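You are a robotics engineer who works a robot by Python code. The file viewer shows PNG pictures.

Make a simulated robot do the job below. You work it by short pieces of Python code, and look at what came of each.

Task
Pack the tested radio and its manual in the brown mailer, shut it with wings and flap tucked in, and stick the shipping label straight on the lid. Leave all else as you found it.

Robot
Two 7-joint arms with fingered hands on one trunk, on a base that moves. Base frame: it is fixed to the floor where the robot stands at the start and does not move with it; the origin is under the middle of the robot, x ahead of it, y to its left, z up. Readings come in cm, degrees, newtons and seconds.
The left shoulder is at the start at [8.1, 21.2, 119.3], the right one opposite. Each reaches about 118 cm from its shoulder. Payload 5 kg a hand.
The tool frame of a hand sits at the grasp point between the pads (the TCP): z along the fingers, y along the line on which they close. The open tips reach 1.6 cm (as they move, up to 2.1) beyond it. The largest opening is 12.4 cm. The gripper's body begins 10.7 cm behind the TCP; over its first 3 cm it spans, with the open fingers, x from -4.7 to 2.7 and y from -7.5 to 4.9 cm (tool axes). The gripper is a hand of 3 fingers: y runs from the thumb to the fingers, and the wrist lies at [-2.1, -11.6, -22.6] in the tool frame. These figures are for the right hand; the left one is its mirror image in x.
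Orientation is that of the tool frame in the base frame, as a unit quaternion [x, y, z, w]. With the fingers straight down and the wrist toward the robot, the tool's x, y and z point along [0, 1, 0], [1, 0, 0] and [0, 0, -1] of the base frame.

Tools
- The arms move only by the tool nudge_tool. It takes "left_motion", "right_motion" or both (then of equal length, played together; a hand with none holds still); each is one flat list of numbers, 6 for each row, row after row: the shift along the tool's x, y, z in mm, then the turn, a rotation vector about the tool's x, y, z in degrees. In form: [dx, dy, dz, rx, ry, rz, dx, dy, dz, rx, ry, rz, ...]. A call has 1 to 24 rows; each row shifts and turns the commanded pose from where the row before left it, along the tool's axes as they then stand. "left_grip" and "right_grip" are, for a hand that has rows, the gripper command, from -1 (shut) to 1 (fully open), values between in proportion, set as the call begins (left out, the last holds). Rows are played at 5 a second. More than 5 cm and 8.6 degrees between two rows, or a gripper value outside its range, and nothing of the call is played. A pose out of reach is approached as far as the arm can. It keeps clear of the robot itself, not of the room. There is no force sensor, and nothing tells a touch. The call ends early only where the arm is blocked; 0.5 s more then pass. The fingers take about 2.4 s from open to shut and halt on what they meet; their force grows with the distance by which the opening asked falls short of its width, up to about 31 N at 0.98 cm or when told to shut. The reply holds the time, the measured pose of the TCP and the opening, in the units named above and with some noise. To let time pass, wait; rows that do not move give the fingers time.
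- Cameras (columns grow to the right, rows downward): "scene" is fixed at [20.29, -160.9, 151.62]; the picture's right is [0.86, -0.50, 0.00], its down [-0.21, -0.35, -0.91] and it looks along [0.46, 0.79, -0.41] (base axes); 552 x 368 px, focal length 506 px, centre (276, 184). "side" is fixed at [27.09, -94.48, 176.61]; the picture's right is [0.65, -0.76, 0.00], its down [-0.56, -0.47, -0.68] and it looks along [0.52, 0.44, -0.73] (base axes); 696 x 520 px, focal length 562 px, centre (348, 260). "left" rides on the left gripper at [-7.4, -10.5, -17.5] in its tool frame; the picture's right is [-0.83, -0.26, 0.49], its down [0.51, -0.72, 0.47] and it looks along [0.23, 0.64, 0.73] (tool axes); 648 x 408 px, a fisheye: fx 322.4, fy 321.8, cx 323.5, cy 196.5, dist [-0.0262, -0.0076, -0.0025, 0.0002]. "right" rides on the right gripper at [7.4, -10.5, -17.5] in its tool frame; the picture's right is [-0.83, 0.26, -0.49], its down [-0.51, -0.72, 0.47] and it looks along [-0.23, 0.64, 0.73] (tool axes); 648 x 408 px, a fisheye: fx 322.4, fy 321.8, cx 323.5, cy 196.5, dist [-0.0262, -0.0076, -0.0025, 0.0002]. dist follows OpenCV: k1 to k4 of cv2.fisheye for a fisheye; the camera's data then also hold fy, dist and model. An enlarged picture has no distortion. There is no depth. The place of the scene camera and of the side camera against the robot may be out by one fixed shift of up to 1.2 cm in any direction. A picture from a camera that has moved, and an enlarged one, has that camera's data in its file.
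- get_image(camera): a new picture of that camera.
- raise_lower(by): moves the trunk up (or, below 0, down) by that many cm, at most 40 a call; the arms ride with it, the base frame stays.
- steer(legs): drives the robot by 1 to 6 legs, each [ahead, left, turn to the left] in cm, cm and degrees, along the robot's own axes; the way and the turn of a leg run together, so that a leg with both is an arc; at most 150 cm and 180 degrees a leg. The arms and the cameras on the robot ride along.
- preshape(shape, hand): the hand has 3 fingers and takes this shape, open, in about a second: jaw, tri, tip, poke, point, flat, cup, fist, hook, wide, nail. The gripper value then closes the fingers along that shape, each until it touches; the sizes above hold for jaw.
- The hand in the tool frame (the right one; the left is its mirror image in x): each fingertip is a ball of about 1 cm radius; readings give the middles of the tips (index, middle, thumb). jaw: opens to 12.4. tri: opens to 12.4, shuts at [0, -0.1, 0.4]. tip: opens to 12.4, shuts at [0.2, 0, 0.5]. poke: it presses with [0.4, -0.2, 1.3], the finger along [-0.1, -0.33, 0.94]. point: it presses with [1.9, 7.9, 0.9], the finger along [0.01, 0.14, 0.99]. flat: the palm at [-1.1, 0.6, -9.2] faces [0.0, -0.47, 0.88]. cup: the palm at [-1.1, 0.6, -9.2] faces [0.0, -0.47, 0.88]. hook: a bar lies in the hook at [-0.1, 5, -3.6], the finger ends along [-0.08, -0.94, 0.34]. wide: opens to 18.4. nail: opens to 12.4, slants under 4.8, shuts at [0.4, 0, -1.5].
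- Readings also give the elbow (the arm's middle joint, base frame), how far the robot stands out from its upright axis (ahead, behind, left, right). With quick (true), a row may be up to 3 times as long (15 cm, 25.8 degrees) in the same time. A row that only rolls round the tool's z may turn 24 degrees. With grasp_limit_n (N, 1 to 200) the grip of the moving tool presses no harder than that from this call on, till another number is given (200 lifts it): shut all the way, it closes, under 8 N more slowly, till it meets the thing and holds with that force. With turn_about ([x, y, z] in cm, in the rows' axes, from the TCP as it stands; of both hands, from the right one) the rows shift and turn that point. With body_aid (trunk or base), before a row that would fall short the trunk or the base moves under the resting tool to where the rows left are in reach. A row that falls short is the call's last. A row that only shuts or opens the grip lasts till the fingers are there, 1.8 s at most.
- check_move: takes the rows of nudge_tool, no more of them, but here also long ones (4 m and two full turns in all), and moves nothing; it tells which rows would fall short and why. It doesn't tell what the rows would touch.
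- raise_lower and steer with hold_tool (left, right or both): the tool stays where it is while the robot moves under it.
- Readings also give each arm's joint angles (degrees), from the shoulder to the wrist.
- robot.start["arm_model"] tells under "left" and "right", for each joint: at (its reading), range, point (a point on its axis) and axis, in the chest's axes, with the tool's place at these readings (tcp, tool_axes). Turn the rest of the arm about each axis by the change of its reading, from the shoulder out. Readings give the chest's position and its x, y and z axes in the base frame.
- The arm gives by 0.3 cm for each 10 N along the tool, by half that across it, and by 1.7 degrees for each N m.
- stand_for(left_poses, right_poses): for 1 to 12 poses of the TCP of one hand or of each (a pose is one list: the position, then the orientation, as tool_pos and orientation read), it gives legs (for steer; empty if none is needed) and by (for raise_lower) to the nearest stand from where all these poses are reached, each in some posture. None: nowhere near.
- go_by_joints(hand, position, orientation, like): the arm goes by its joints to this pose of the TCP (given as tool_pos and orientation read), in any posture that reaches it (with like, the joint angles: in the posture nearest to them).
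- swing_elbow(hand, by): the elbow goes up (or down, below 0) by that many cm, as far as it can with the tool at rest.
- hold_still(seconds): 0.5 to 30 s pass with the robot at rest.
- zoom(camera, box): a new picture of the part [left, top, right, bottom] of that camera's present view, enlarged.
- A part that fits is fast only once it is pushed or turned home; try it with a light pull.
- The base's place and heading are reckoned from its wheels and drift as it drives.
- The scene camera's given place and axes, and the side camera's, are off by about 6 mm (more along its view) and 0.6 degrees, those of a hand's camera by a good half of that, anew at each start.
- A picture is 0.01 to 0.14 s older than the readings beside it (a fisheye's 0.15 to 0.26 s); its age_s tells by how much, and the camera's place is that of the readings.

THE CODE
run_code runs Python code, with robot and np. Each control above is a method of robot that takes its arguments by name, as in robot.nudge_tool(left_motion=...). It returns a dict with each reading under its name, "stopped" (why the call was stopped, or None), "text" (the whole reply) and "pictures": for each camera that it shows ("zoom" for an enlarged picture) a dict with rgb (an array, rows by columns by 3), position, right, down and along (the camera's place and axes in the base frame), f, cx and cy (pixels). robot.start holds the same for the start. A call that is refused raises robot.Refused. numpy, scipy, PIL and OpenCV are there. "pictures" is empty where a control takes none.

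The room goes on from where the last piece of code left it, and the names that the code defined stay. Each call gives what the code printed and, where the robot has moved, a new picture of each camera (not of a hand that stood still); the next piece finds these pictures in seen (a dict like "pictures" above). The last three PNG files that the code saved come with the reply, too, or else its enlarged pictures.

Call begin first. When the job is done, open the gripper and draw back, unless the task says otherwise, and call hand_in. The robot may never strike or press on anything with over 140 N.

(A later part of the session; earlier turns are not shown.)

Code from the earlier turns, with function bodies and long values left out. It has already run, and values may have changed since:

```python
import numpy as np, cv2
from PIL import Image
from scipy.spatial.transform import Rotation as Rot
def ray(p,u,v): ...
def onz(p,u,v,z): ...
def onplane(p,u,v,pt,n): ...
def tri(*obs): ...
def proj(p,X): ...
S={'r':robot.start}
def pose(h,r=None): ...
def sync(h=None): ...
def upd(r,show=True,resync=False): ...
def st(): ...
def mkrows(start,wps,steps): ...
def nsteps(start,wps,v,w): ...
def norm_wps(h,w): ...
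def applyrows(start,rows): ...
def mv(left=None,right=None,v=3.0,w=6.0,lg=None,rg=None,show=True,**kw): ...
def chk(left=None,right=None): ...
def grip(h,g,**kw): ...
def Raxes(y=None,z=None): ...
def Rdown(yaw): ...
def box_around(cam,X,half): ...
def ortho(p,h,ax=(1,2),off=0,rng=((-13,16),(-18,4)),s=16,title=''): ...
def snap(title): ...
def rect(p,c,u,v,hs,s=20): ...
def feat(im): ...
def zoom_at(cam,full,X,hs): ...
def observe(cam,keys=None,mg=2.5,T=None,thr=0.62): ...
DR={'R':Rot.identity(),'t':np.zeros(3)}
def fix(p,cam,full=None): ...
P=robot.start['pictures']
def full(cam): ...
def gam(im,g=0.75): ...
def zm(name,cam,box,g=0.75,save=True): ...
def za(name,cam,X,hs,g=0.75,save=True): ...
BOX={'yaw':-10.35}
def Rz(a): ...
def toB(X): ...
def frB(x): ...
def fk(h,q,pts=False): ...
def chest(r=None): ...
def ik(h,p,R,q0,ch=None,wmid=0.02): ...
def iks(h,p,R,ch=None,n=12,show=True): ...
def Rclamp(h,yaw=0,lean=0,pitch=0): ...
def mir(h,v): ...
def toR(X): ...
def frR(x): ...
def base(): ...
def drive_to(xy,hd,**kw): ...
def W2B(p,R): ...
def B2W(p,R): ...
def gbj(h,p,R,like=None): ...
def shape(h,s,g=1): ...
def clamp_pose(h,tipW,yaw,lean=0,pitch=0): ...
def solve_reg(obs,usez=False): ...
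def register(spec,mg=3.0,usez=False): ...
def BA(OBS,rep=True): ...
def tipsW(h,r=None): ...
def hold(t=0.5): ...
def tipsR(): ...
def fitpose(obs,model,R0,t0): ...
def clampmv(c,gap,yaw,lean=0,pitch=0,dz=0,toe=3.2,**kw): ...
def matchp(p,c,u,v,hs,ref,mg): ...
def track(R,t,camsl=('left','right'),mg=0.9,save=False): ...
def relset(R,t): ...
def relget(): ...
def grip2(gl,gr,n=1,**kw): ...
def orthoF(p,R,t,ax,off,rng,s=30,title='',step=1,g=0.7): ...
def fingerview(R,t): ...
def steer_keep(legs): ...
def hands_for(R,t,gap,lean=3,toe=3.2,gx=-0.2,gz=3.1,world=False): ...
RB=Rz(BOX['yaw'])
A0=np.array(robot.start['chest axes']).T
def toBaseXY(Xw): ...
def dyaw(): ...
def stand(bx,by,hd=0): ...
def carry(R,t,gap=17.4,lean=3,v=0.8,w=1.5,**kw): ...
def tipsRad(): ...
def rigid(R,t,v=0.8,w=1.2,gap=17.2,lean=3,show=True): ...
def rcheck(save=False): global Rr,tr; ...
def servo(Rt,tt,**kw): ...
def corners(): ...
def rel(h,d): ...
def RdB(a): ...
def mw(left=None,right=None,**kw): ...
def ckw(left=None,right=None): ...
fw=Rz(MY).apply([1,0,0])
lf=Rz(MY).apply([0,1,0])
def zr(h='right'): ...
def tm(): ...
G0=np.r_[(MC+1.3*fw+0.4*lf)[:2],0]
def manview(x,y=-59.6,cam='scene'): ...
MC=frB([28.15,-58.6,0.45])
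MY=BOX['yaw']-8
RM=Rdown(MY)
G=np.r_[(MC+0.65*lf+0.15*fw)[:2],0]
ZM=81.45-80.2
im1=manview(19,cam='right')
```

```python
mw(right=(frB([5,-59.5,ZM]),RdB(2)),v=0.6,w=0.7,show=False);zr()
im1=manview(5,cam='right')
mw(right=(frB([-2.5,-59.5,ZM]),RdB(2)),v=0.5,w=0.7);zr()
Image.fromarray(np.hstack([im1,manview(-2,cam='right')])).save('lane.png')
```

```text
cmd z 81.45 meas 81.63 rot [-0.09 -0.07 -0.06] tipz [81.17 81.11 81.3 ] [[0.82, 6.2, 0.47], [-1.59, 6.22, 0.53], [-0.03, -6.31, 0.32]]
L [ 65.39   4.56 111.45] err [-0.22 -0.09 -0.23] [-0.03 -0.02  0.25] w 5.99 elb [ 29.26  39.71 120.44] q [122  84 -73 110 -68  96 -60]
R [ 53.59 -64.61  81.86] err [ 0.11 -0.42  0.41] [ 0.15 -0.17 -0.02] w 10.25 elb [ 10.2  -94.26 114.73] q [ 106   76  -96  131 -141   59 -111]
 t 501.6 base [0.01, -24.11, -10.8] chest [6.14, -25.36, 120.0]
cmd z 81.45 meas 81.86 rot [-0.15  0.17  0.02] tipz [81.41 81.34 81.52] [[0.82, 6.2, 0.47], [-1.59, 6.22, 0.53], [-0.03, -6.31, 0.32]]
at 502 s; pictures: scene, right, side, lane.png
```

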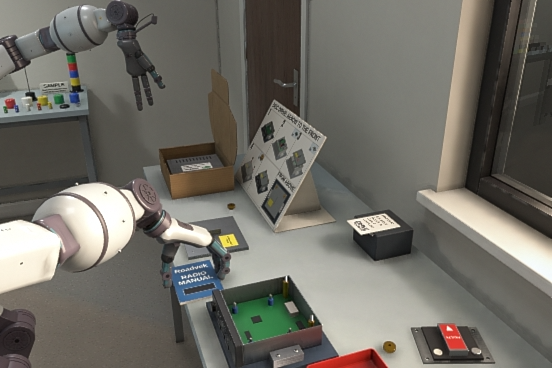

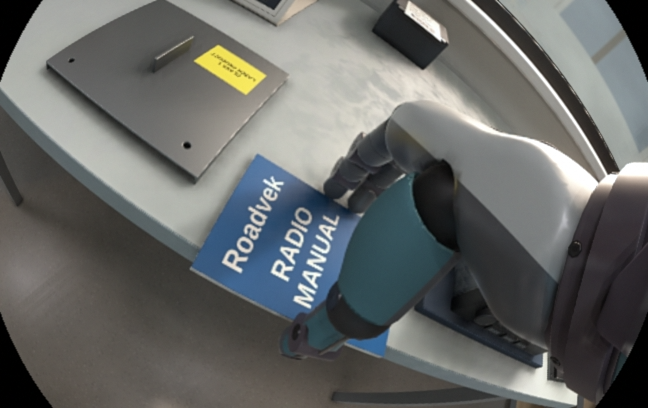

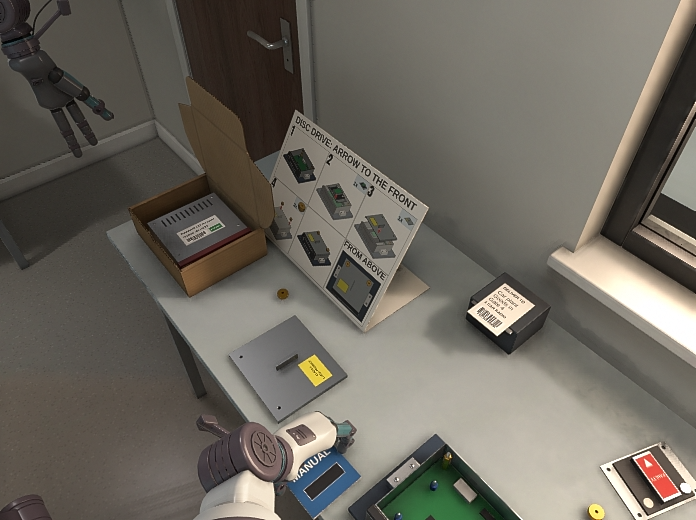

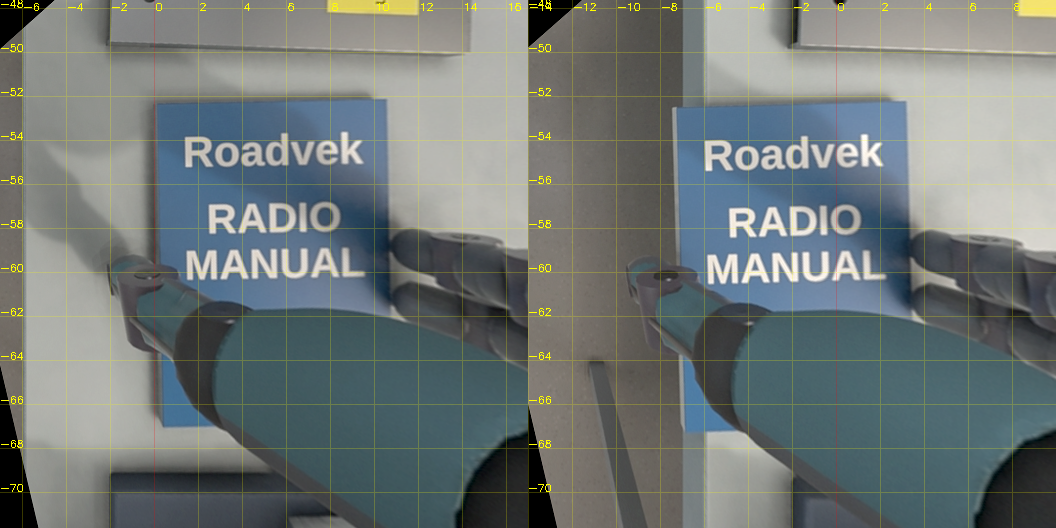

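```python
mw(right=(frB([-2.3,-59.5,ZM-0.15]),RdB(1)),v=0.3,show=False);zr()
mw(right=(frB([-4.75,-59.5,ZM-0.15]),RdB(1)),v=0.3,show=False);zr()
im1=manview(-4,cam='right')
mw(right=(frB([-4.5,-59.5,ZM+0.2]),RdB(1)),v=0.3,show=False)
grip('right',0.95)
mw(right=(frB([-4.5,-59.5,5]),RdB(1)),v=0.6,show=False)
mw(right=(frB([0,-62,18]),RdB(1)),v=1.5)
Image.fromarray(np.hstack([im1,manview(-4,cam='right'),manview(-4,cam='scene')])).save('lane.png')
```

```text
cmd z 81.30 meas 81.57 rot [-0.24  0.1  -0.01] tipz [81.07 81.06 81.22] [[0.86, 6.12, 0.53], [-1.59, 6.22, 0.53], [-0.03, -6.31, 0.32]]
cmd z 81.30 meas 81.56 rot [-0.32  0.03 -0.01] tipz [81.06 81.06 81.2 ] [[0.86, 6.12, 0.53], [-1.59, 6.22, 0.53], [-0.03, -6.31, 0.32]]
right w 11.53 [[0.79, 6.95, 0.42], [-1.6, 7.01, 0.54], [0.04, -7.17, 0.18]] None
L [ 65.41   4.55 111.44] err [-0.2  -0.1  -0.24] [-0.02  0.03  0.09] w 5.99 elb [ 28.98  39.42 120.41] q [121  84 -73 110 -68  96 -60]
R [ 55.63 -67.7   98.44] err [ 0.13 -0.61  0.24] [ 0.15 -0.17  0.01] w 11.53 elb [  8.46 -93.95 119.31] q [ 120   78  -87  130 -118   69 -124]
 t 514.2 base [0.01, -24.11, -10.8] chest [6.09, -25.4, 120.25]
at 514 s; pictures: scene, right, side, lane.png
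```

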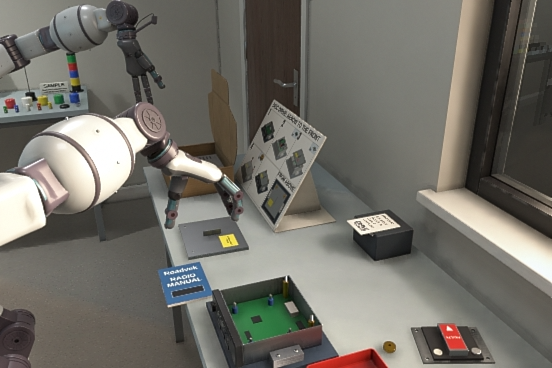

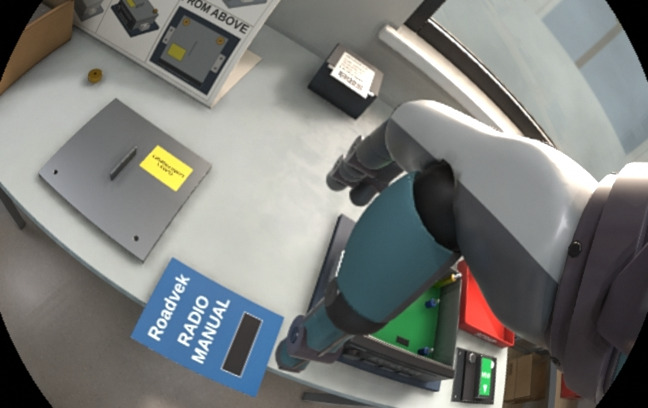

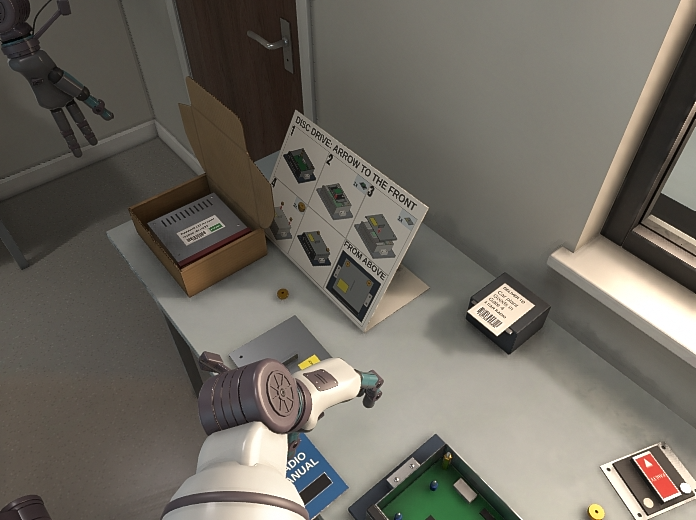

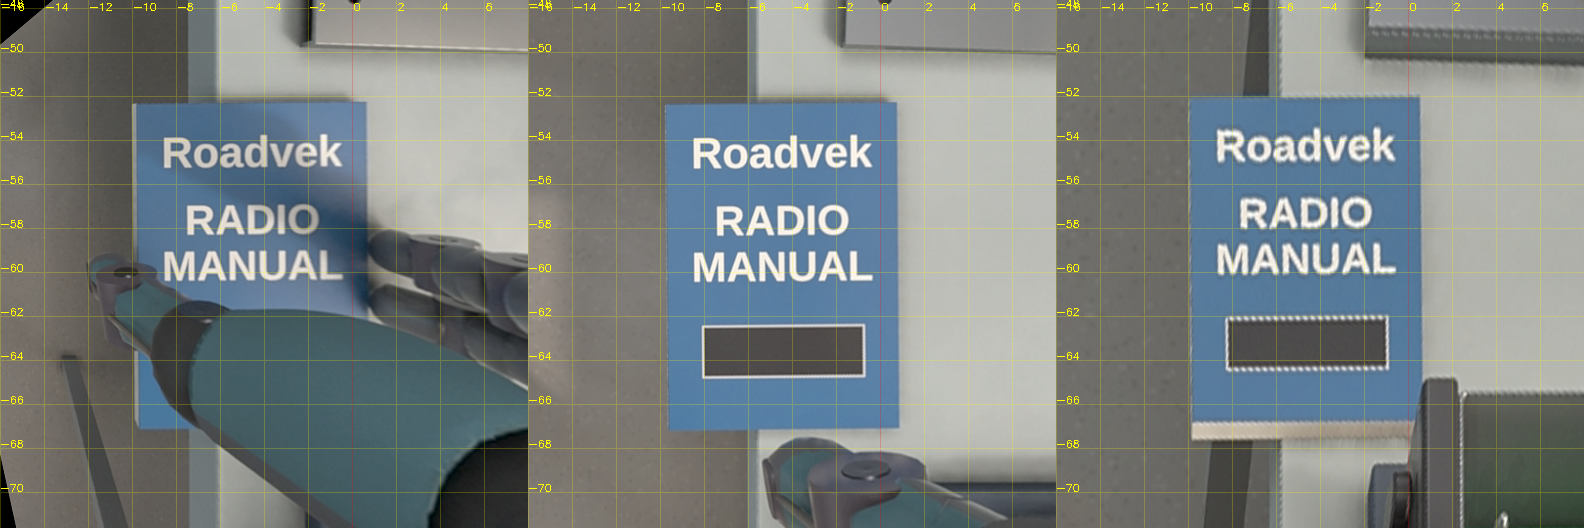

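```python
def Rp(p,yaw=0,roll=0):
    a=np.radians(p);return RB*Rz(yaw)*Raxes([-np.sin(a),0,-np.cos(a)],[np.cos(a),0,-np.sin(a)])*Rot.from_euler('z',roll,degrees=True)
def chB(bx,by,hd=0,up=0):
    Rb=Rz(BOX['yaw']+hd);bp=frB([bx,by,0]);bp[2]=0;return (Rb.apply([6.0,0,120.3+up])+bp,Rb.as_matrix()@A0)
def iksW(h,p,R,ch,n=8):
    out=iks(h,p,R,ch,n=n,show=False)
    for q,e,m,el in out[:4]: print('  ',h,np.round(q).astype(int),'margin %.0f'%m,'elbow B',toB(el))
    return out
for bx,by in((-82,-38),(-90,-38)):
    print(bx,by,'pinch');iksW('right',frB([-8,-59.6,0.3]),Rp(5),chB(bx,by))
    print('pre');iksW('right',frB([-16,-59.6,0.3]),Rp(5),chB(bx,by))
    print('up');iksW('right',frB([-8,-59.6,20]),Rp(35),chB(bx,by))
for bx,by in((-66,0),(-66,15)):
    print(bx,by,'place');iksW('right',frB([9.5,0,10]),Rp(35),chB(bx,by))
```

```text
-82 -38 pinch
   right [  82   55  -79  121   13  -68 -102] margin 23 elbow B [-50.02 -96.14  20.47]
   right [ 34 -12   6 121  -5 -76 169] margin 3 elbow B [-67.52 -49.47  -7.42]
pre
   right [ 74  58 -76 131   8 -73 -99] margin 13 elbow B [-54.35 -98.06  19.28]
   right [ 25 -12   4 131  -4 -77 169] margin 3 elbow B [-75.25 -49.45  -7.89]
up
   right [ 123   53  -89  117 -103   84   64] margin 27 elbow B [-42.77 -95.32  40.56]
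   right [ 122   53  -88  117   76  -85 -116] margin 27 elbow B [-42.75 -95.32  40.14]
   right [ -30  132   58  117   86  -65 -113] margin 15 elbow B [-43.68 -92.9   54.19]
-90 -38 pinch
   right [  88   50  -81  110   18  -63 -105] margin 34 elbow B [-53.91 -93.61  21.45]
   right [ 43 -12   8 110  -6 -74 168] margin 4 elbow B [-68.38 -49.49  -5.8 ]
   right [  89   50  -83  110 -162   62   76] margin 2 elbow B [-53.59 -93.68  22.11]
pre
   right [  82   55  -79  121   13  -68 -102] margin 23 elbow B [-58.02 -96.14  20.47]
   right [ 34 -12   6 121  -5 -76 169] margin 3 elbow B [-75.52 -49.47  -7.42]
up
   right [ 123   48  -89  104 -103   82   57] margin 33 elbow B [-47.42 -92.09  40.72]
   right [ 122   48  -88  104   77  -83 -123] margin 32 elbow B [-47.39 -92.09  40.11]
   right [ -35  136   62  104   89  -66 -121] margin 11 elbow B [-48.11 -90.05  52.54]
-66 0 place
   right [ 120   28  -98  106 -110   79   82] margin 36 elbow B [-14.2  -40.11  38.57]
   right [118  28 -96 106  68 -81 -99] margin 34 elbow B [-14.31 -40.27  37.07]
-66 15 place
   right [ 116   45  -93  113 -112   79   71] margin 31 elbow B [-21.96 -37.4   36.29]
   right [ 115   45  -92  113   67  -80 -110] margin 31 elbow B [-22.05 -37.42  35.48]
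at 514 s; pictures: none, as the robot has not moved
```

```python
fl=fix(full('left'),'left');Image.fromarray(gam(fl['rgb'])).save('fl.png')
for uv in((160,335),(192,380),(100,395),(215,407)): print(uv,toB(onz(fl,*uv,0)))
print(toB(np.r_[base()[:2],80]),S['r']['stands out'])
```

```text
(160, 335) [-163.35  -36.6   -80.2 ]
(192, 380) [-177.03  -78.99  -80.2 ]
(100, 395) [-333.04  -70.84  -80.2 ]
(215, 407) [-186.58 -111.82  -80.2 ]
[-61.73 -29.8   -0.2 ] [72.5, 27.5, 76.2, 75.4]
at 514 s; pictures: fl.png
```

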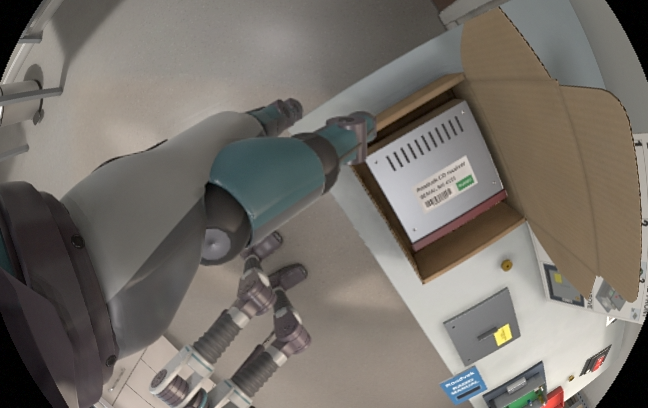

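```python
mw(right=(frB([0,-62,28]),RdB(1)),v=1.5,show=False)
stand(-86,-38)
p,R=W2B(frB([-22,-59.6,26]),Rp(10))
q=ik('right',p,R,[110,55,-85,120,40,-70,-105])[0];print(q)
gbj('right',p,R,q)
grip('right',-0.35)
register({'right':['label','yel','hole2','s6','s5'],'left':['yel','hole2','s6','s5']})
Image.fromarray(np.zeros((4,4,3),'u1')).save('x.png')
```

```text
L [ 40.39   0.92 111.62] err [0. 0. 0.] [0. 0. 0.] w 5.99 elb [  3.87  35.85 120.54] q [121  84 -73 110 -68  96 -60]
R [ 31.16 -71.34 108.32] err [0. 0. 0.] [0. 0. 0.] w 11.53 elb [-14.69 -98.1  121.1 ] q [ 126   76  -79  128 -108   78 -129]
 t 518.6 base [-24.68, -28.76, -10.2] chest [-18.58, -29.56, 120.28]
[118.    62.82 -83.36 143.51  50.5  -86.3  -99.27]
L [ 40.42   0.87 111.51] err [ 0.03 -0.05 -0.11] [ 0.16  0.09 -0.05] w 5.99 elb [  3.89  35.82 120.24] q [122  84 -72 110 -68  96 -60]
R [ 34.33 -60.8  106.22] err [0. 0. 0.] [0. 0. 0.] w 11.54 elb [ -3.58 -95.35 117.82] q [ 117   63  -81  144   51  -87 -100]
 t 524.0 base [-24.69, -28.76, -10.2] chest [-18.4, -29.53, 120.03]
right w 3.79 [[0.84, 2.85, 0.57], [-1.5, 2.91, 0.51], [0.02, -2.88, 0.35]] None
right yel:0.91(-1.5,-1.4) s6:0.93(1.6,-0.4) s5:0.97(1.7,-0.5)
left yel:0.91(-0.7,-0.5) hole2:0.96(-0.5,-0.2) s6:0.97(2.6,-0.4) s5:0.79(2.6,-0.4)
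change [0.06 0.19 0.07 0.  ] rms 0.05294056474312724
   right yel [-0.02  0.04 -0.01]
   right s6 [0.01 0.03 0.03]
   right s5 [0.   0.03 0.03]
   left yel [-0.03 -0.02  0.01]
   left hole2 [-0.02 -0.04  0.05]
   left s6 [ 0.02 -0.03  0.06]
   left s5 [ 0.04 -0.    0.04]
at 526 s; pictures: scene, right, left, side
```

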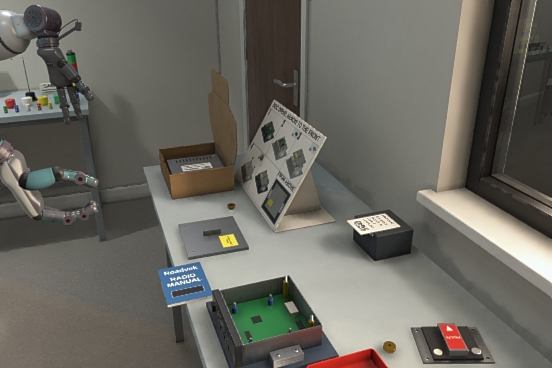

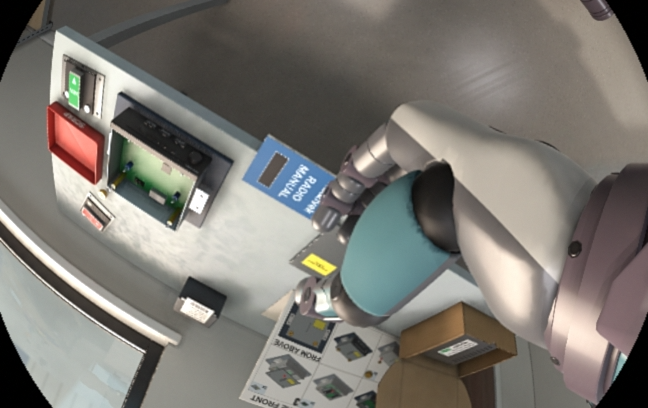

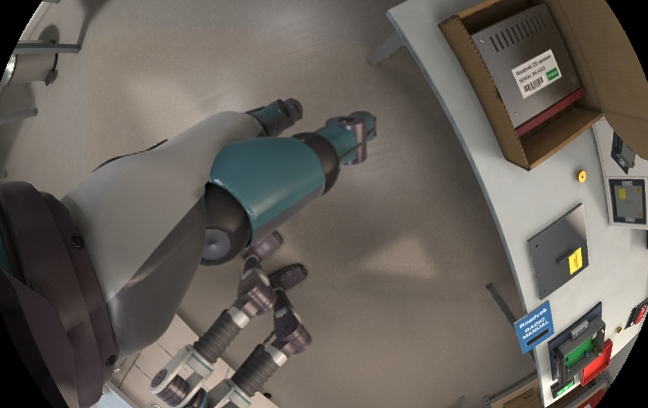

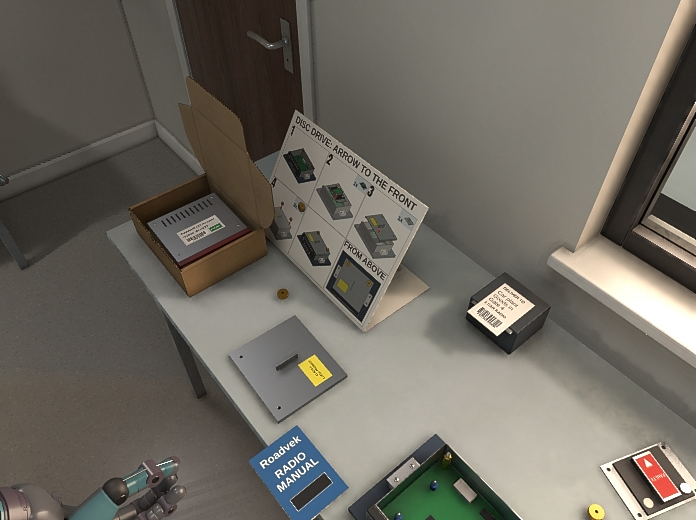

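```python
def tipsB(h='right'): return np.array([toB(t) for t in tipsW(h)]).round(2)
mw(right=[(frB([-17,-59.6,15]),Rp(5)),(frB([-15,-59.6,0.45]),Rp(2))],v=1.5)
print(tipsB())
e=toB(B2W(*pose('right'))[0])-[-15,-59.6,0.45];print(e)
mw(right=(frB(np.array([-8.4,-59.7,0.45])-e*[0.5,1,0.7]),Rp(2)),v=0.5);print(tipsB())
za('g1','scene',frB([-7,-59.6,0.5]),9);za('g2','right',frB([-7,-59.6,0.5]),9)
```

```text
L [ 40.41   0.87 111.5 ] err [ 0.02 -0.05 -0.12] [ 0.01  0.05 -0.15] w 5.99 elb [  3.72  35.83 120.26] q [121  84 -73 110 -68  96 -60]
R [ 40.83 -62.38  80.54] err [-0.23 -0.04 -0.11] [-0.19 -0.14  0.  ] w 3.84 elb [ -2.75 -92.58 104.79] q [ 91  57 -94 126   6 -69 -90]
 t 530.3 base [-24.69, -28.76, -10.2] chest [-18.6, -29.5, 120.4]
[[-14.85 -60.5   -2.53]
 [-14.85 -58.26  -2.69]
 [-14.67 -59.69   3.49]]
[-0.22 -0.08 -0.11]
L [ 40.42   0.87 111.48] err [ 0.03 -0.05 -0.14] [ 0.16  0.09 -0.05] w 5.99 elb [  3.94  35.91 120.46] q [121  84 -73 110 -68  96 -60]
R [ 47.61 -63.64  80.72] err [-0.05 -0.07 -0.01] [-0.12  0.03 -0.06] w 3.84 elb [  0.36 -91.67 105.25] q [ 94  54 -94 117  11 -64 -93]
 t 533.4 base [-24.69, -28.76, -10.2] chest [-18.46, -29.61, 120.21]
[[ -7.96 -60.52  -2.35]
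 [ -7.96 -58.28  -2.51]
 [ -7.76 -59.72   3.67]]
at 533 s; pictures: scene, right, side, g1.png, g2.png
```

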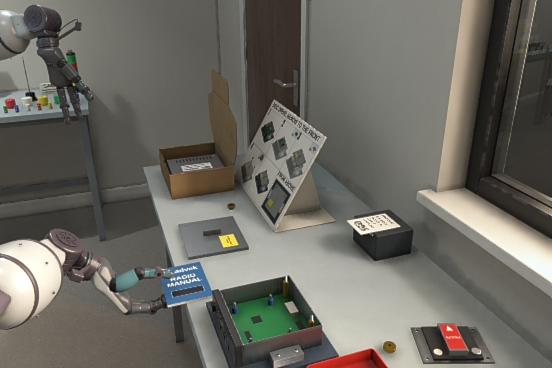

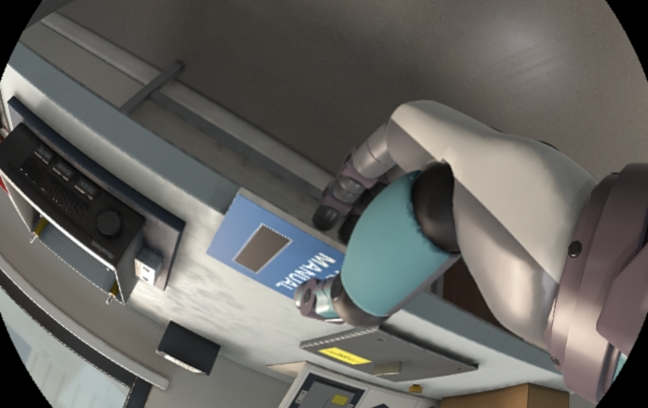

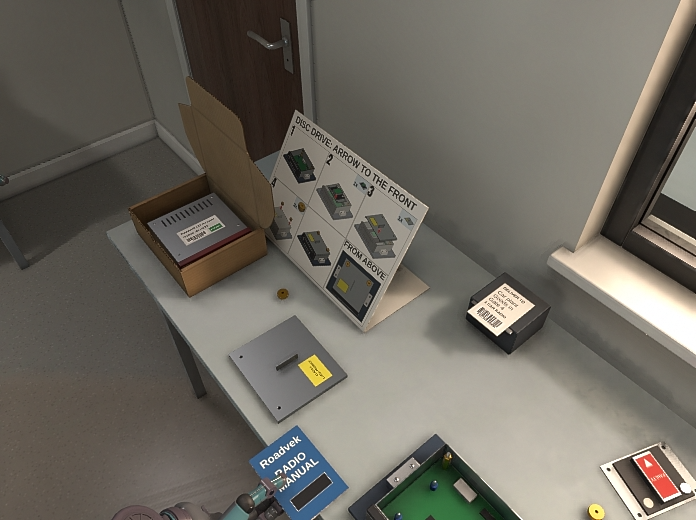

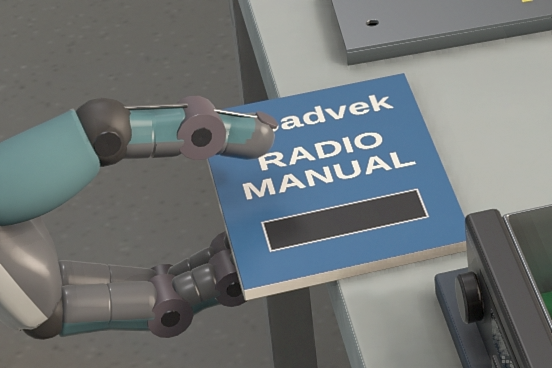

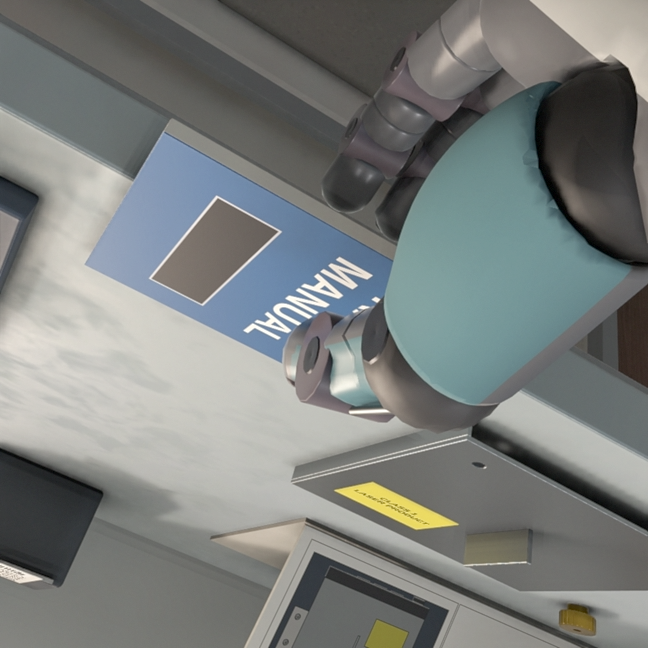

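```python
grip('right',-0.75,grasp_limit_n=15);print(tipsB())
grip('right',-1);hold(1);print(tipsB(),S['r']['right_gripper_width'])
mv(right=rel('right',[0,0,2.5]),v=0.4);hold(1);print(S['r']['right_gripper_width'],S['r']['right_fingertips'])
za('g1','scene',frB([-6,-59.6,2]),11);za('g2','side',frB([-6,-59.6,2]),11)
```

```text
right w 1.75 [[0.82, 1.26, 0.34], [-1.46, 1.64, 0.46], [0.09, -1.33, 0.17]] None
[[ -8.06 -60.53  -0.74]
 [ -7.95 -58.25  -1.13]
 [ -8.14 -59.79   1.85]]
right w 0.57 [[0.82, 1.31, 0.43], [-1.55, 1.27, 0.37], [0.01, -0.82, 0.25]] None
[[ -7.97 -60.52  -0.79]
 [ -7.94 -58.19  -0.79]
 [ -8.08 -59.71   1.34]] 0.53
L [ 40.42   0.87 111.49] err [ 0.03 -0.05 -0.13] [ 0.16  0.09 -0.05] w 5.99 elb [  3.94  35.91 120.46] q [121  84 -73 110 -68  96 -60]
R [ 47.66 -63.77  83.17] err [ 0.   -0.2  -0.06] [-0.17  0.09  0.  ] w 0.53 elb [  0.23 -92.22 106.28] q [ 96  54 -93 119  14 -65 -94]
 t 539.3 base [-24.69, -28.76, -10.2] chest [-18.47, -29.61, 120.21]
0.53 [[0.82, 1.31, 0.43], [-1.59, 1.24, 0.4], [0.01, -0.82, 0.25]]
at 540 s; pictures: scene, right, side, g1.png, g2.png
```

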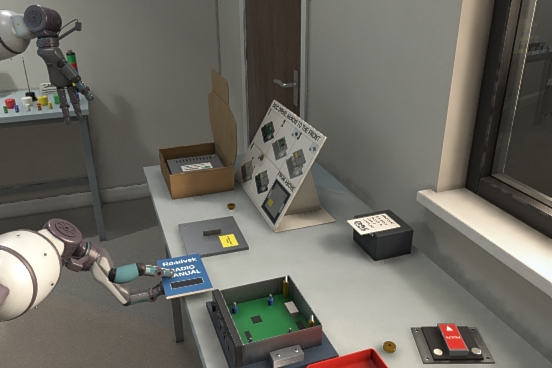

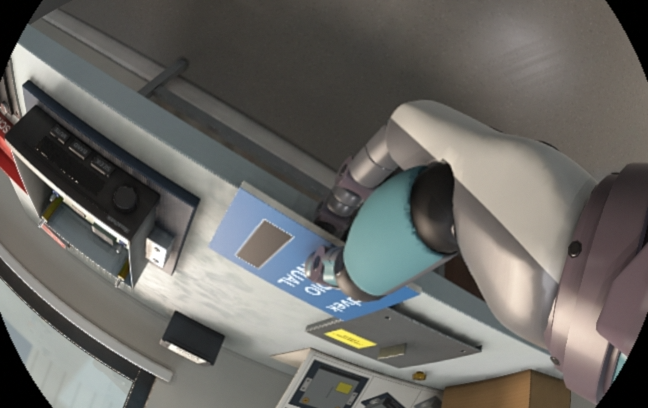

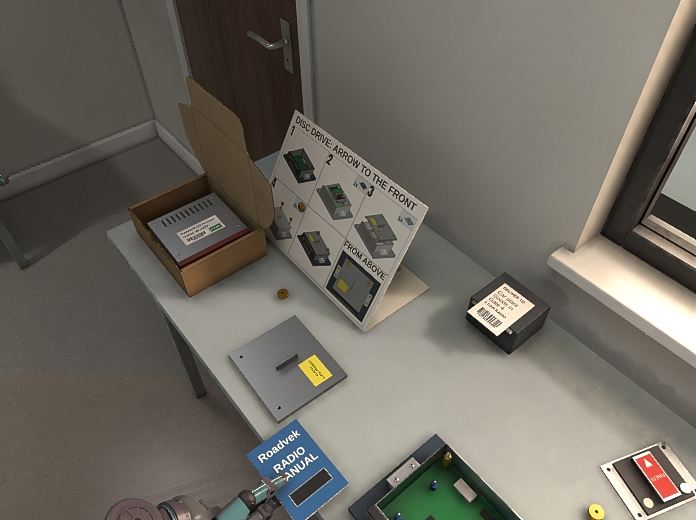

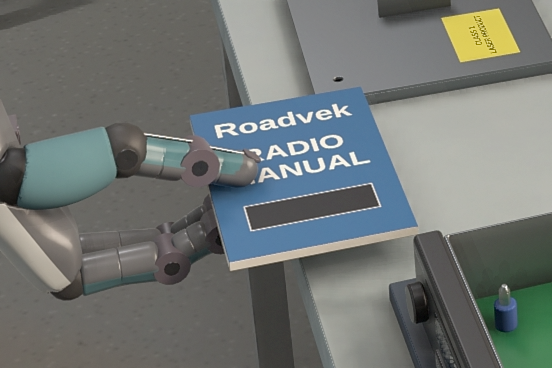

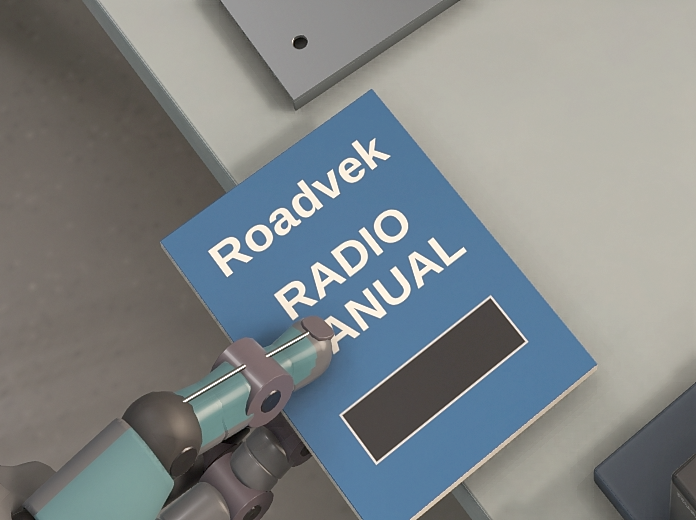

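```python
mcs=[tri((g1,191,116),(g2,161,242)),tri((g1,360,87),(g2,372,89)),tri((g1,417,226),(g2,598,365))]
ph,Rh=B2W(*pose('right'))
for m,e in mcs: print(toB(m),e,'tool',Rh.inv().apply(m-ph))
sc=fix(P['scene'],'scene');print('other table leg',toB(onz(sc,103,240,0)))
mw(right=[(frB([-8.4,-59.6,10]),Rp(2)),(frB([-2,-50,18]),Rp(20)),(frB([0,-38,19]),Rp(30))],v=1.2,w=3)
stand(-86,0)
print(S['r']['right_gripper_width'])
register({'left':['yel','hole2','s6','s5','s3'],'right':['yel','hole2','s6','s5']})
Image.fromarray(np.zeros((4,4,3),'u1')).save('x.png')
```

```text
[ -9.9  -52.23   3.22] [0.04 0.04] tool [-7.6  -0.38 -1.56]
[  0.48 -52.11   2.94] [0.02 0.02] tool [-7.72 -0.46  8.83]
[  0.58 -66.9    2.55] [0.02 0.02] tool [ 7.07 -0.05  8.94]
other table leg [-27.37 115.04 -80.2 ]
L [ 40.43   0.89 111.48] err [ 0.04 -0.03 -0.14] [ 0.16  0.09 -0.05] w 5.99 elb [  4.08  35.56 120.44] q [121  84 -73 110 -68  96 -60]
R [ 59.76 -43.82  99.08] err [ 0.07 -0.04 -0.12] [ 0.02  0.39 -0.36] w 0.52 elb [ 20.47 -74.97 116.47] q [ 117   24  -83   94   66  -87 -111]
 t 546.8 base [-24.69, -28.76, -10.2] chest [-18.45, -29.58, 120.17]
L [ 47.53  37.94 111.47] err [0. 0. 0.] [0. 0. 0.] w 5.99 elb [ 11.22  73.25 120.22] q [121  84 -73 110 -68  96 -60]
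R [66.36 -6.9  99.03] err [0. 0. 0.] [0. 0. 0.] w 0.52 elb [ 27.19 -37.42 116.81] q [ 117   24  -83   94   66  -87 -111]
 t 550.9 base [-18.08, 9.34, -10.8] chest [-11.69, 8.11, 120.09]
0.52
left 
right yel:0.91(-0.7,0.1) hole2:0.96(-0.4,0.3) s6:0.96(1.9,-0.5) s5:0.94(1.9,-0.6)
change [ 0.09 -0.01  0.11  0.  ] rms 0.07863805724632762
   right yel [-0.04 -0.01 -0.  ]
   right hole2 [-0.07 -0.05  0.05]
   right s6 [ 0.03 -0.01  0.05]
   right s5 [0.07 0.07 0.03]
at 551 s; pictures: scene, right, left, side
```

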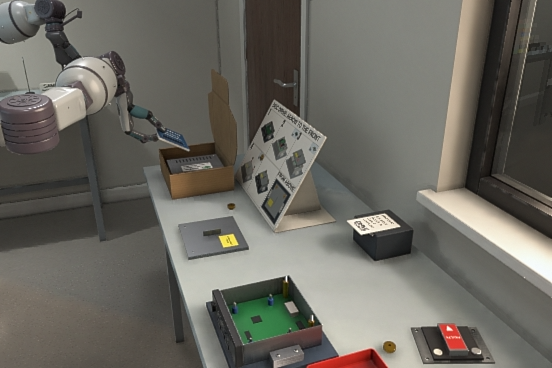

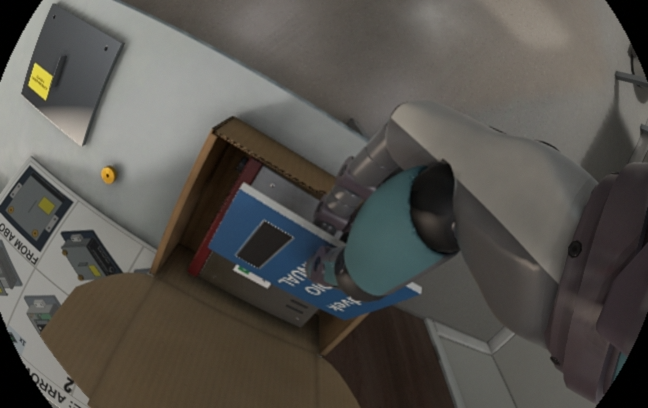

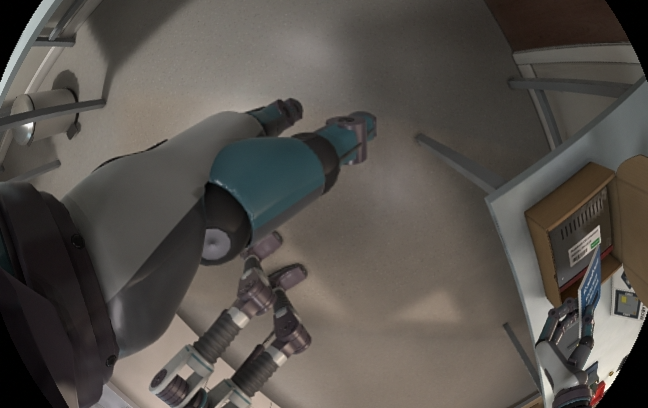

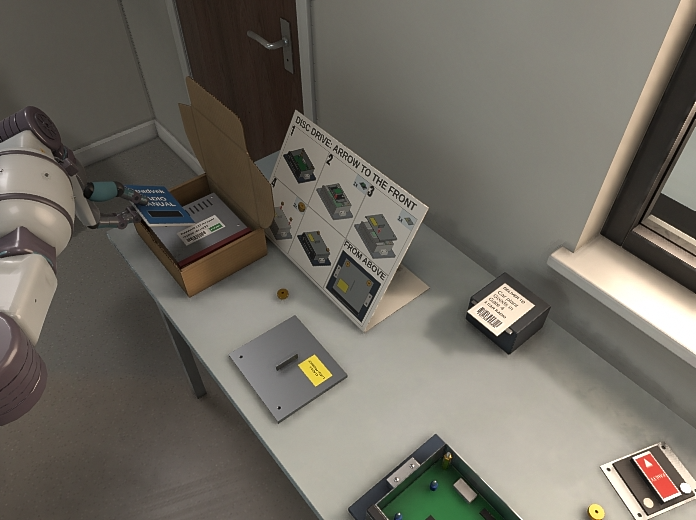

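```python
r=robot.steer(legs=[[20,0,0]],hold_tool='right');upd(r,resync=True)
register({'right':['yel','hole2','s6','s5']})
ckw(right=[(frB([10.35,0.3,10.4]),Rp(35)),(frB([10,0.3,7.8]),Rp(60)),(frB([5,0.3,16]),Rp(60))])
mw(right=[(frB([8,0.3,16]),Rp(35)),(frB([10.3,0.3,11.4]),Rp(35))],v=0.7,w=2)
print(toB(B2W(*pose('right'))[0]))
za('g1','scene',frB([10,0,8]),14);za('g2','side',frB([10,0,8]),15);za('g3','right',frB([12,0,7]),13)
```

```text
L [ 67.17  34.45 111.38] err [0. 0. 0.] [0. 0. 0.] w 5.99 elb [ 30.84  69.65 120.15] q [121  84 -73 110 -68  96 -60]
R [66.64 -6.99 98.82] err [0. 0. 0.] [0. 0. 0.] w 0.55 elb [ 44.01 -45.35 115.54] q [115  30 -83 124  66 -97 -89]
 t 555.4 base [1.78, 5.84, -10.6] chest [8.17, 4.34, 120.06]
right 
numpy/_core/fromnumeric.py:3860: RuntimeWarning: Mean of empty slice.
  return _methods._mean(a, axis=axis, dtype=dtype,
numpy/_core/_methods.py:144: RuntimeWarning: invalid value encountered in scalar divide
  ret = ret.dtype.type(ret / rcount)
change [0. 0. 0. 0.] rms nan
every row is in reach
right fingertips at the last pose, as now bent (base frame): [[70.1, -7.7, 95.4], [70.6, -5.3, 95.4], [72.0, -7.2, 96.6]]
L [ 67.12  34.46 111.35] err [-0.05  0.01 -0.03] [0. 0. 0.] w 5.99 elb [ 30.76  69.69 119.98] q [122  84 -72 110 -68  96 -60]
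R [76.48 -8.   91.71] err [-0.09  0.13  0.11] [-0.13 -0.41  0.24] w 0.49 elb [ 45.36 -43.16 112.24] q [ 112   27  -85  107   65  -89 -102]
 t 559.9 base [1.77, 5.84, -10.6] chest [8.08, 4.39, 119.87]
[10.19  0.41 11.51]
at 560 s; pictures: scene, right, left, side, g1.png, g2.png, g3.png
```

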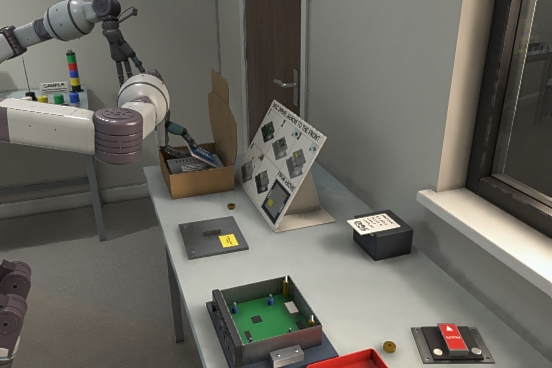

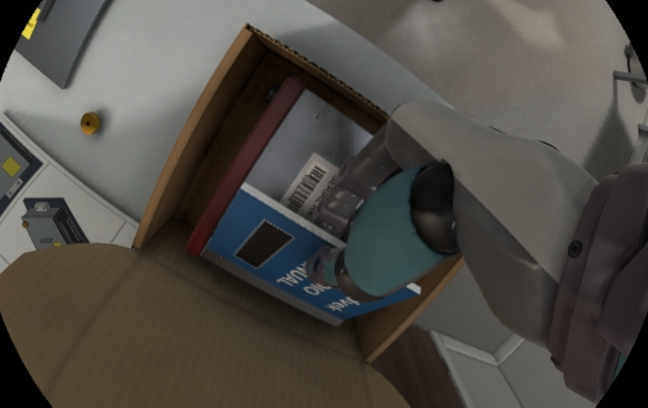

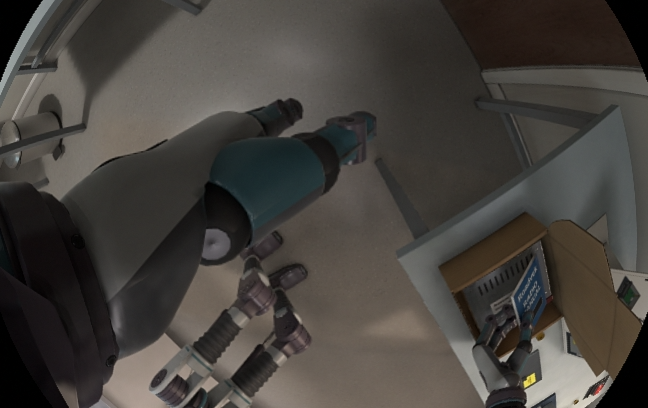

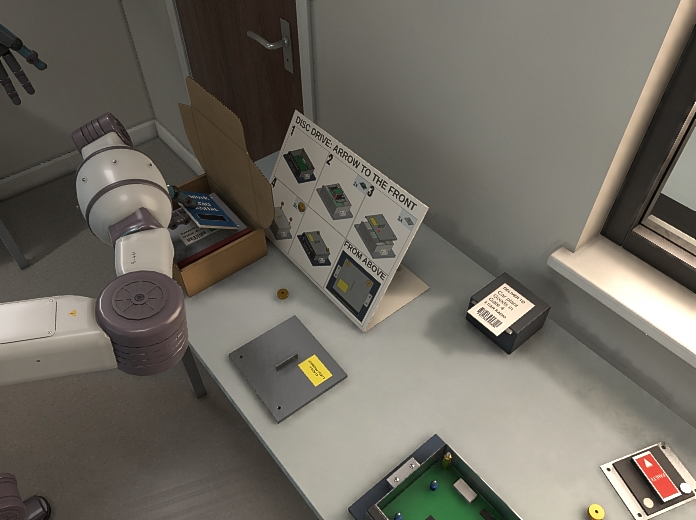

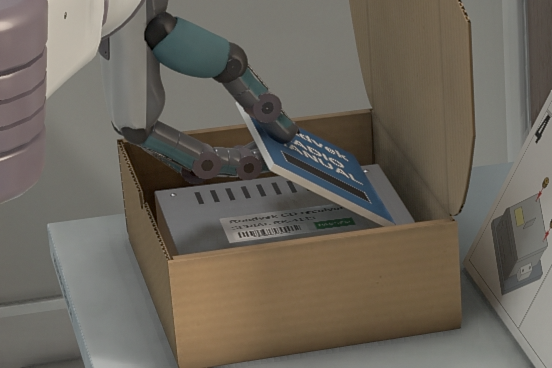

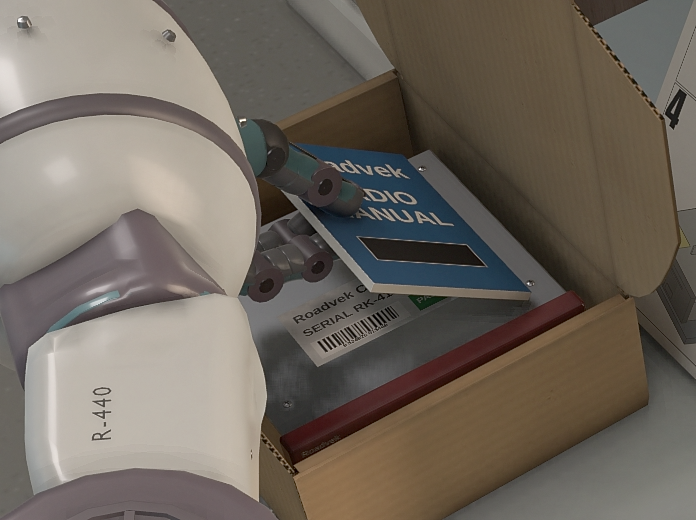

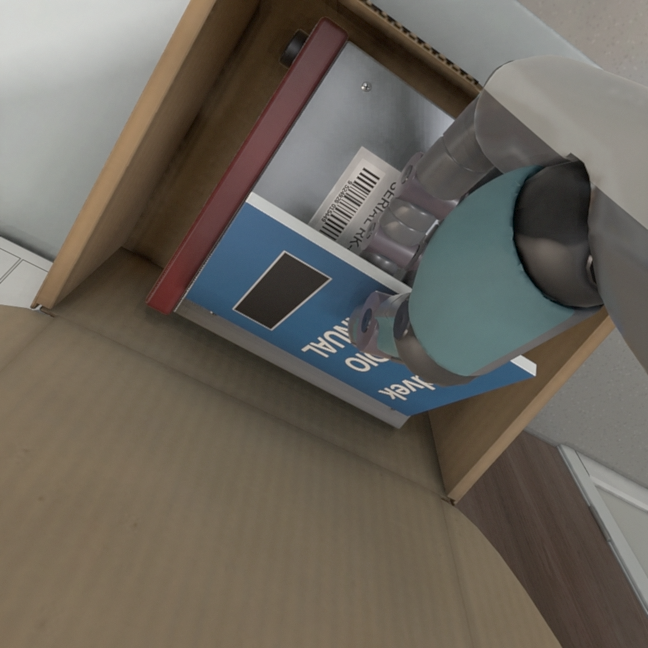

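```python
a,e=tri((g1,392,220),(g2,529,292));print('far right',toB(a),e)
ph,Rh=B2W(*pose('right'));print('pred',toB(ph+Rh.apply([7.07,-0.05,8.94])))
print('far left',toB(tri((g1,351,152),(g2,404,152))[0]),toB(ph+Rh.apply([-7.72,-0.46,8.83])))
print('radio s3',toB(onz(g2,529,283,85.3)),'s2',toB(onz(g2,421,169,85.3)),'s4',toB(onz(g2,288,405,85.3)))
mw(right=(frB([10.4,0.3,10.4]),Rp(35)),v=0.25,show=False);zr()
grip('right',-0.7);hold(0.5)
za('g1','scene',frB([10,0,8]),14)
def tipat(x,z,p,y=0.3,tip=(0,2.0,0.5)): R=Rp(p);return (frB([x,y,z])-R.apply(tip),R)
print(tipsB())
mw(right=[tipat(9.3,7.6,45),tipat(8.8,6.7,54)],v=0.3,w=1.5,show=False);print(tipsB())
za('g2','scene',frB([10,0,8]),14)
```

```text
far right [16.95 -7.27  6.89] [0.02 0.02]
pred [17.61 -6.63  6.48]
far left [17.39  7.42  7.04] [17.69  8.16  6.87]
radio s3 [18.15 -4.89  5.1 ] s2 [18.4   7.67  5.1 ] s4 [ 2.99 -4.73  5.1 ]
cmd z 90.60 meas 90.77 rot [-0.07 -0.32 -0.03] tipz [89.45 89.4  91.3 ] [[0.82, 1.31, 0.43], [-1.53, 1.32, 0.52], [0.01, -0.82, 0.25]]
right w 2.15 [[0.83, 2.07, 0.54], [-1.58, 1.96, 0.52], [-0.04, -2.01, 0.3]] None
[[ 9.48 -0.22  8.68]
 [ 9.45  2.12  8.7 ]
 [11.62  0.57 11.94]]
[[ 8.74 -0.46  6.8 ]
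 [ 8.7   1.83  7.  ]
 [11.72  0.38  9.32]]
at 566 s; pictures: scene, right, side, g1.png, g2.png
```

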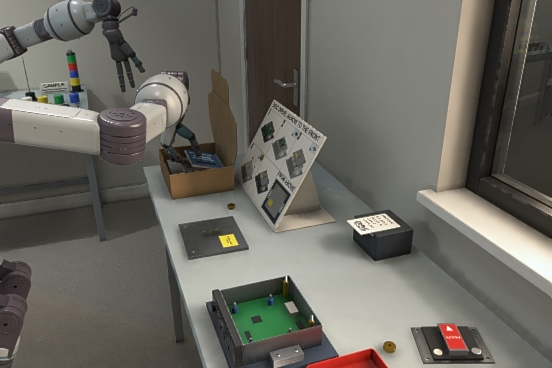

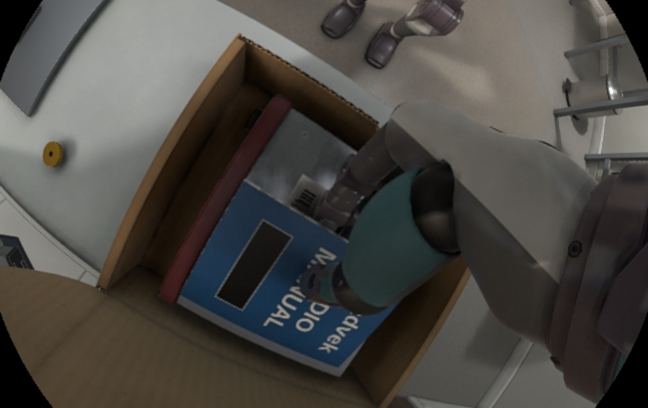

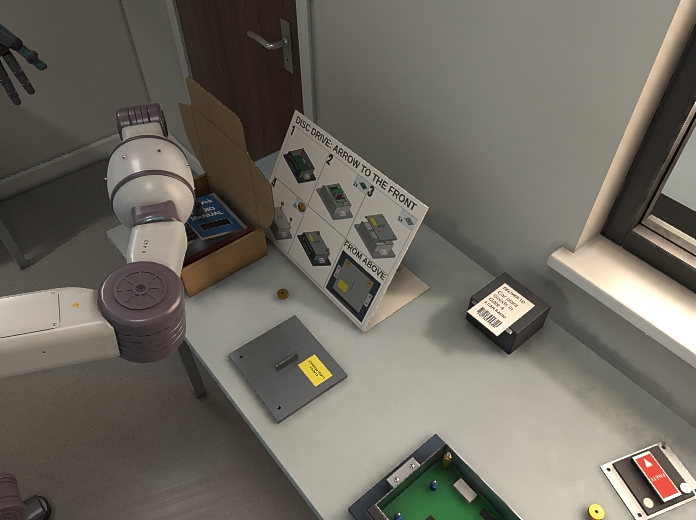

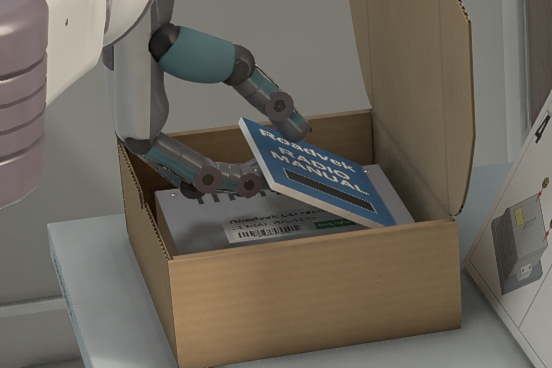

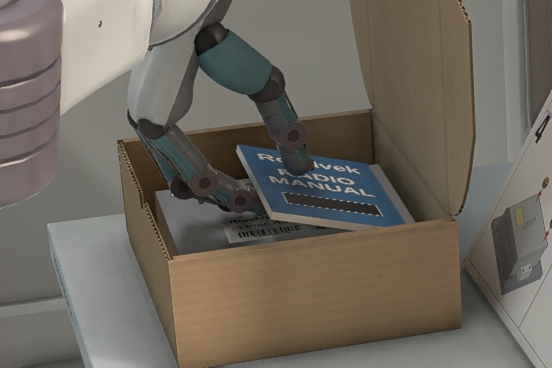

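```python
DR['t']=DR['t']+RB.apply([-0.45,-0.7,0])
print(tipsB())
mw(right=[tipat(7.4,6.55,60,y=-0.3),tipat(5.6,6.6,66,y=-0.3)],v=0.25,w=1.2,show=False);print(tipsB())
za('g1','scene',frB([10,0,8]),14)
mw(right=[tipat(5.4,11,66,y=-0.3),tipat(3,20,60,y=-8)],v=1.0)
za('g2','side',frB([10,0,6]),15);za('g3','right',frB([10,0,6]),15)
```

```text
[[ 8.29 -1.16  6.8 ]
 [ 8.25  1.13  7.  ]
 [11.27 -0.32  9.32]]
[[ 5.76 -0.97  6.83]
 [ 5.74  1.34  6.92]
 [ 9.18 -0.1   8.57]]
L [ 67.17  34.4  111.41] err [ 0.   -0.05  0.03] [-0.11 -0.09  0.06] w 5.99 elb [ 30.92  69.51 120.11] q [122  84 -72 110 -68  96 -60]
R [ 69.78 -14.59 101.73] err [-0.13  0.04  0.1 ] [ 0.15 -0.04  0.15] w 1.76 elb [ 42.76 -46.92 119.03] q [ 120   33  -79  102   98 -103 -110]
 t 573.4 base [1.77, 5.84, -10.6] chest [8.14, 4.4, 119.89]
at 573 s; pictures: scene, right, side, g1.png, g2.png, g3.png
```

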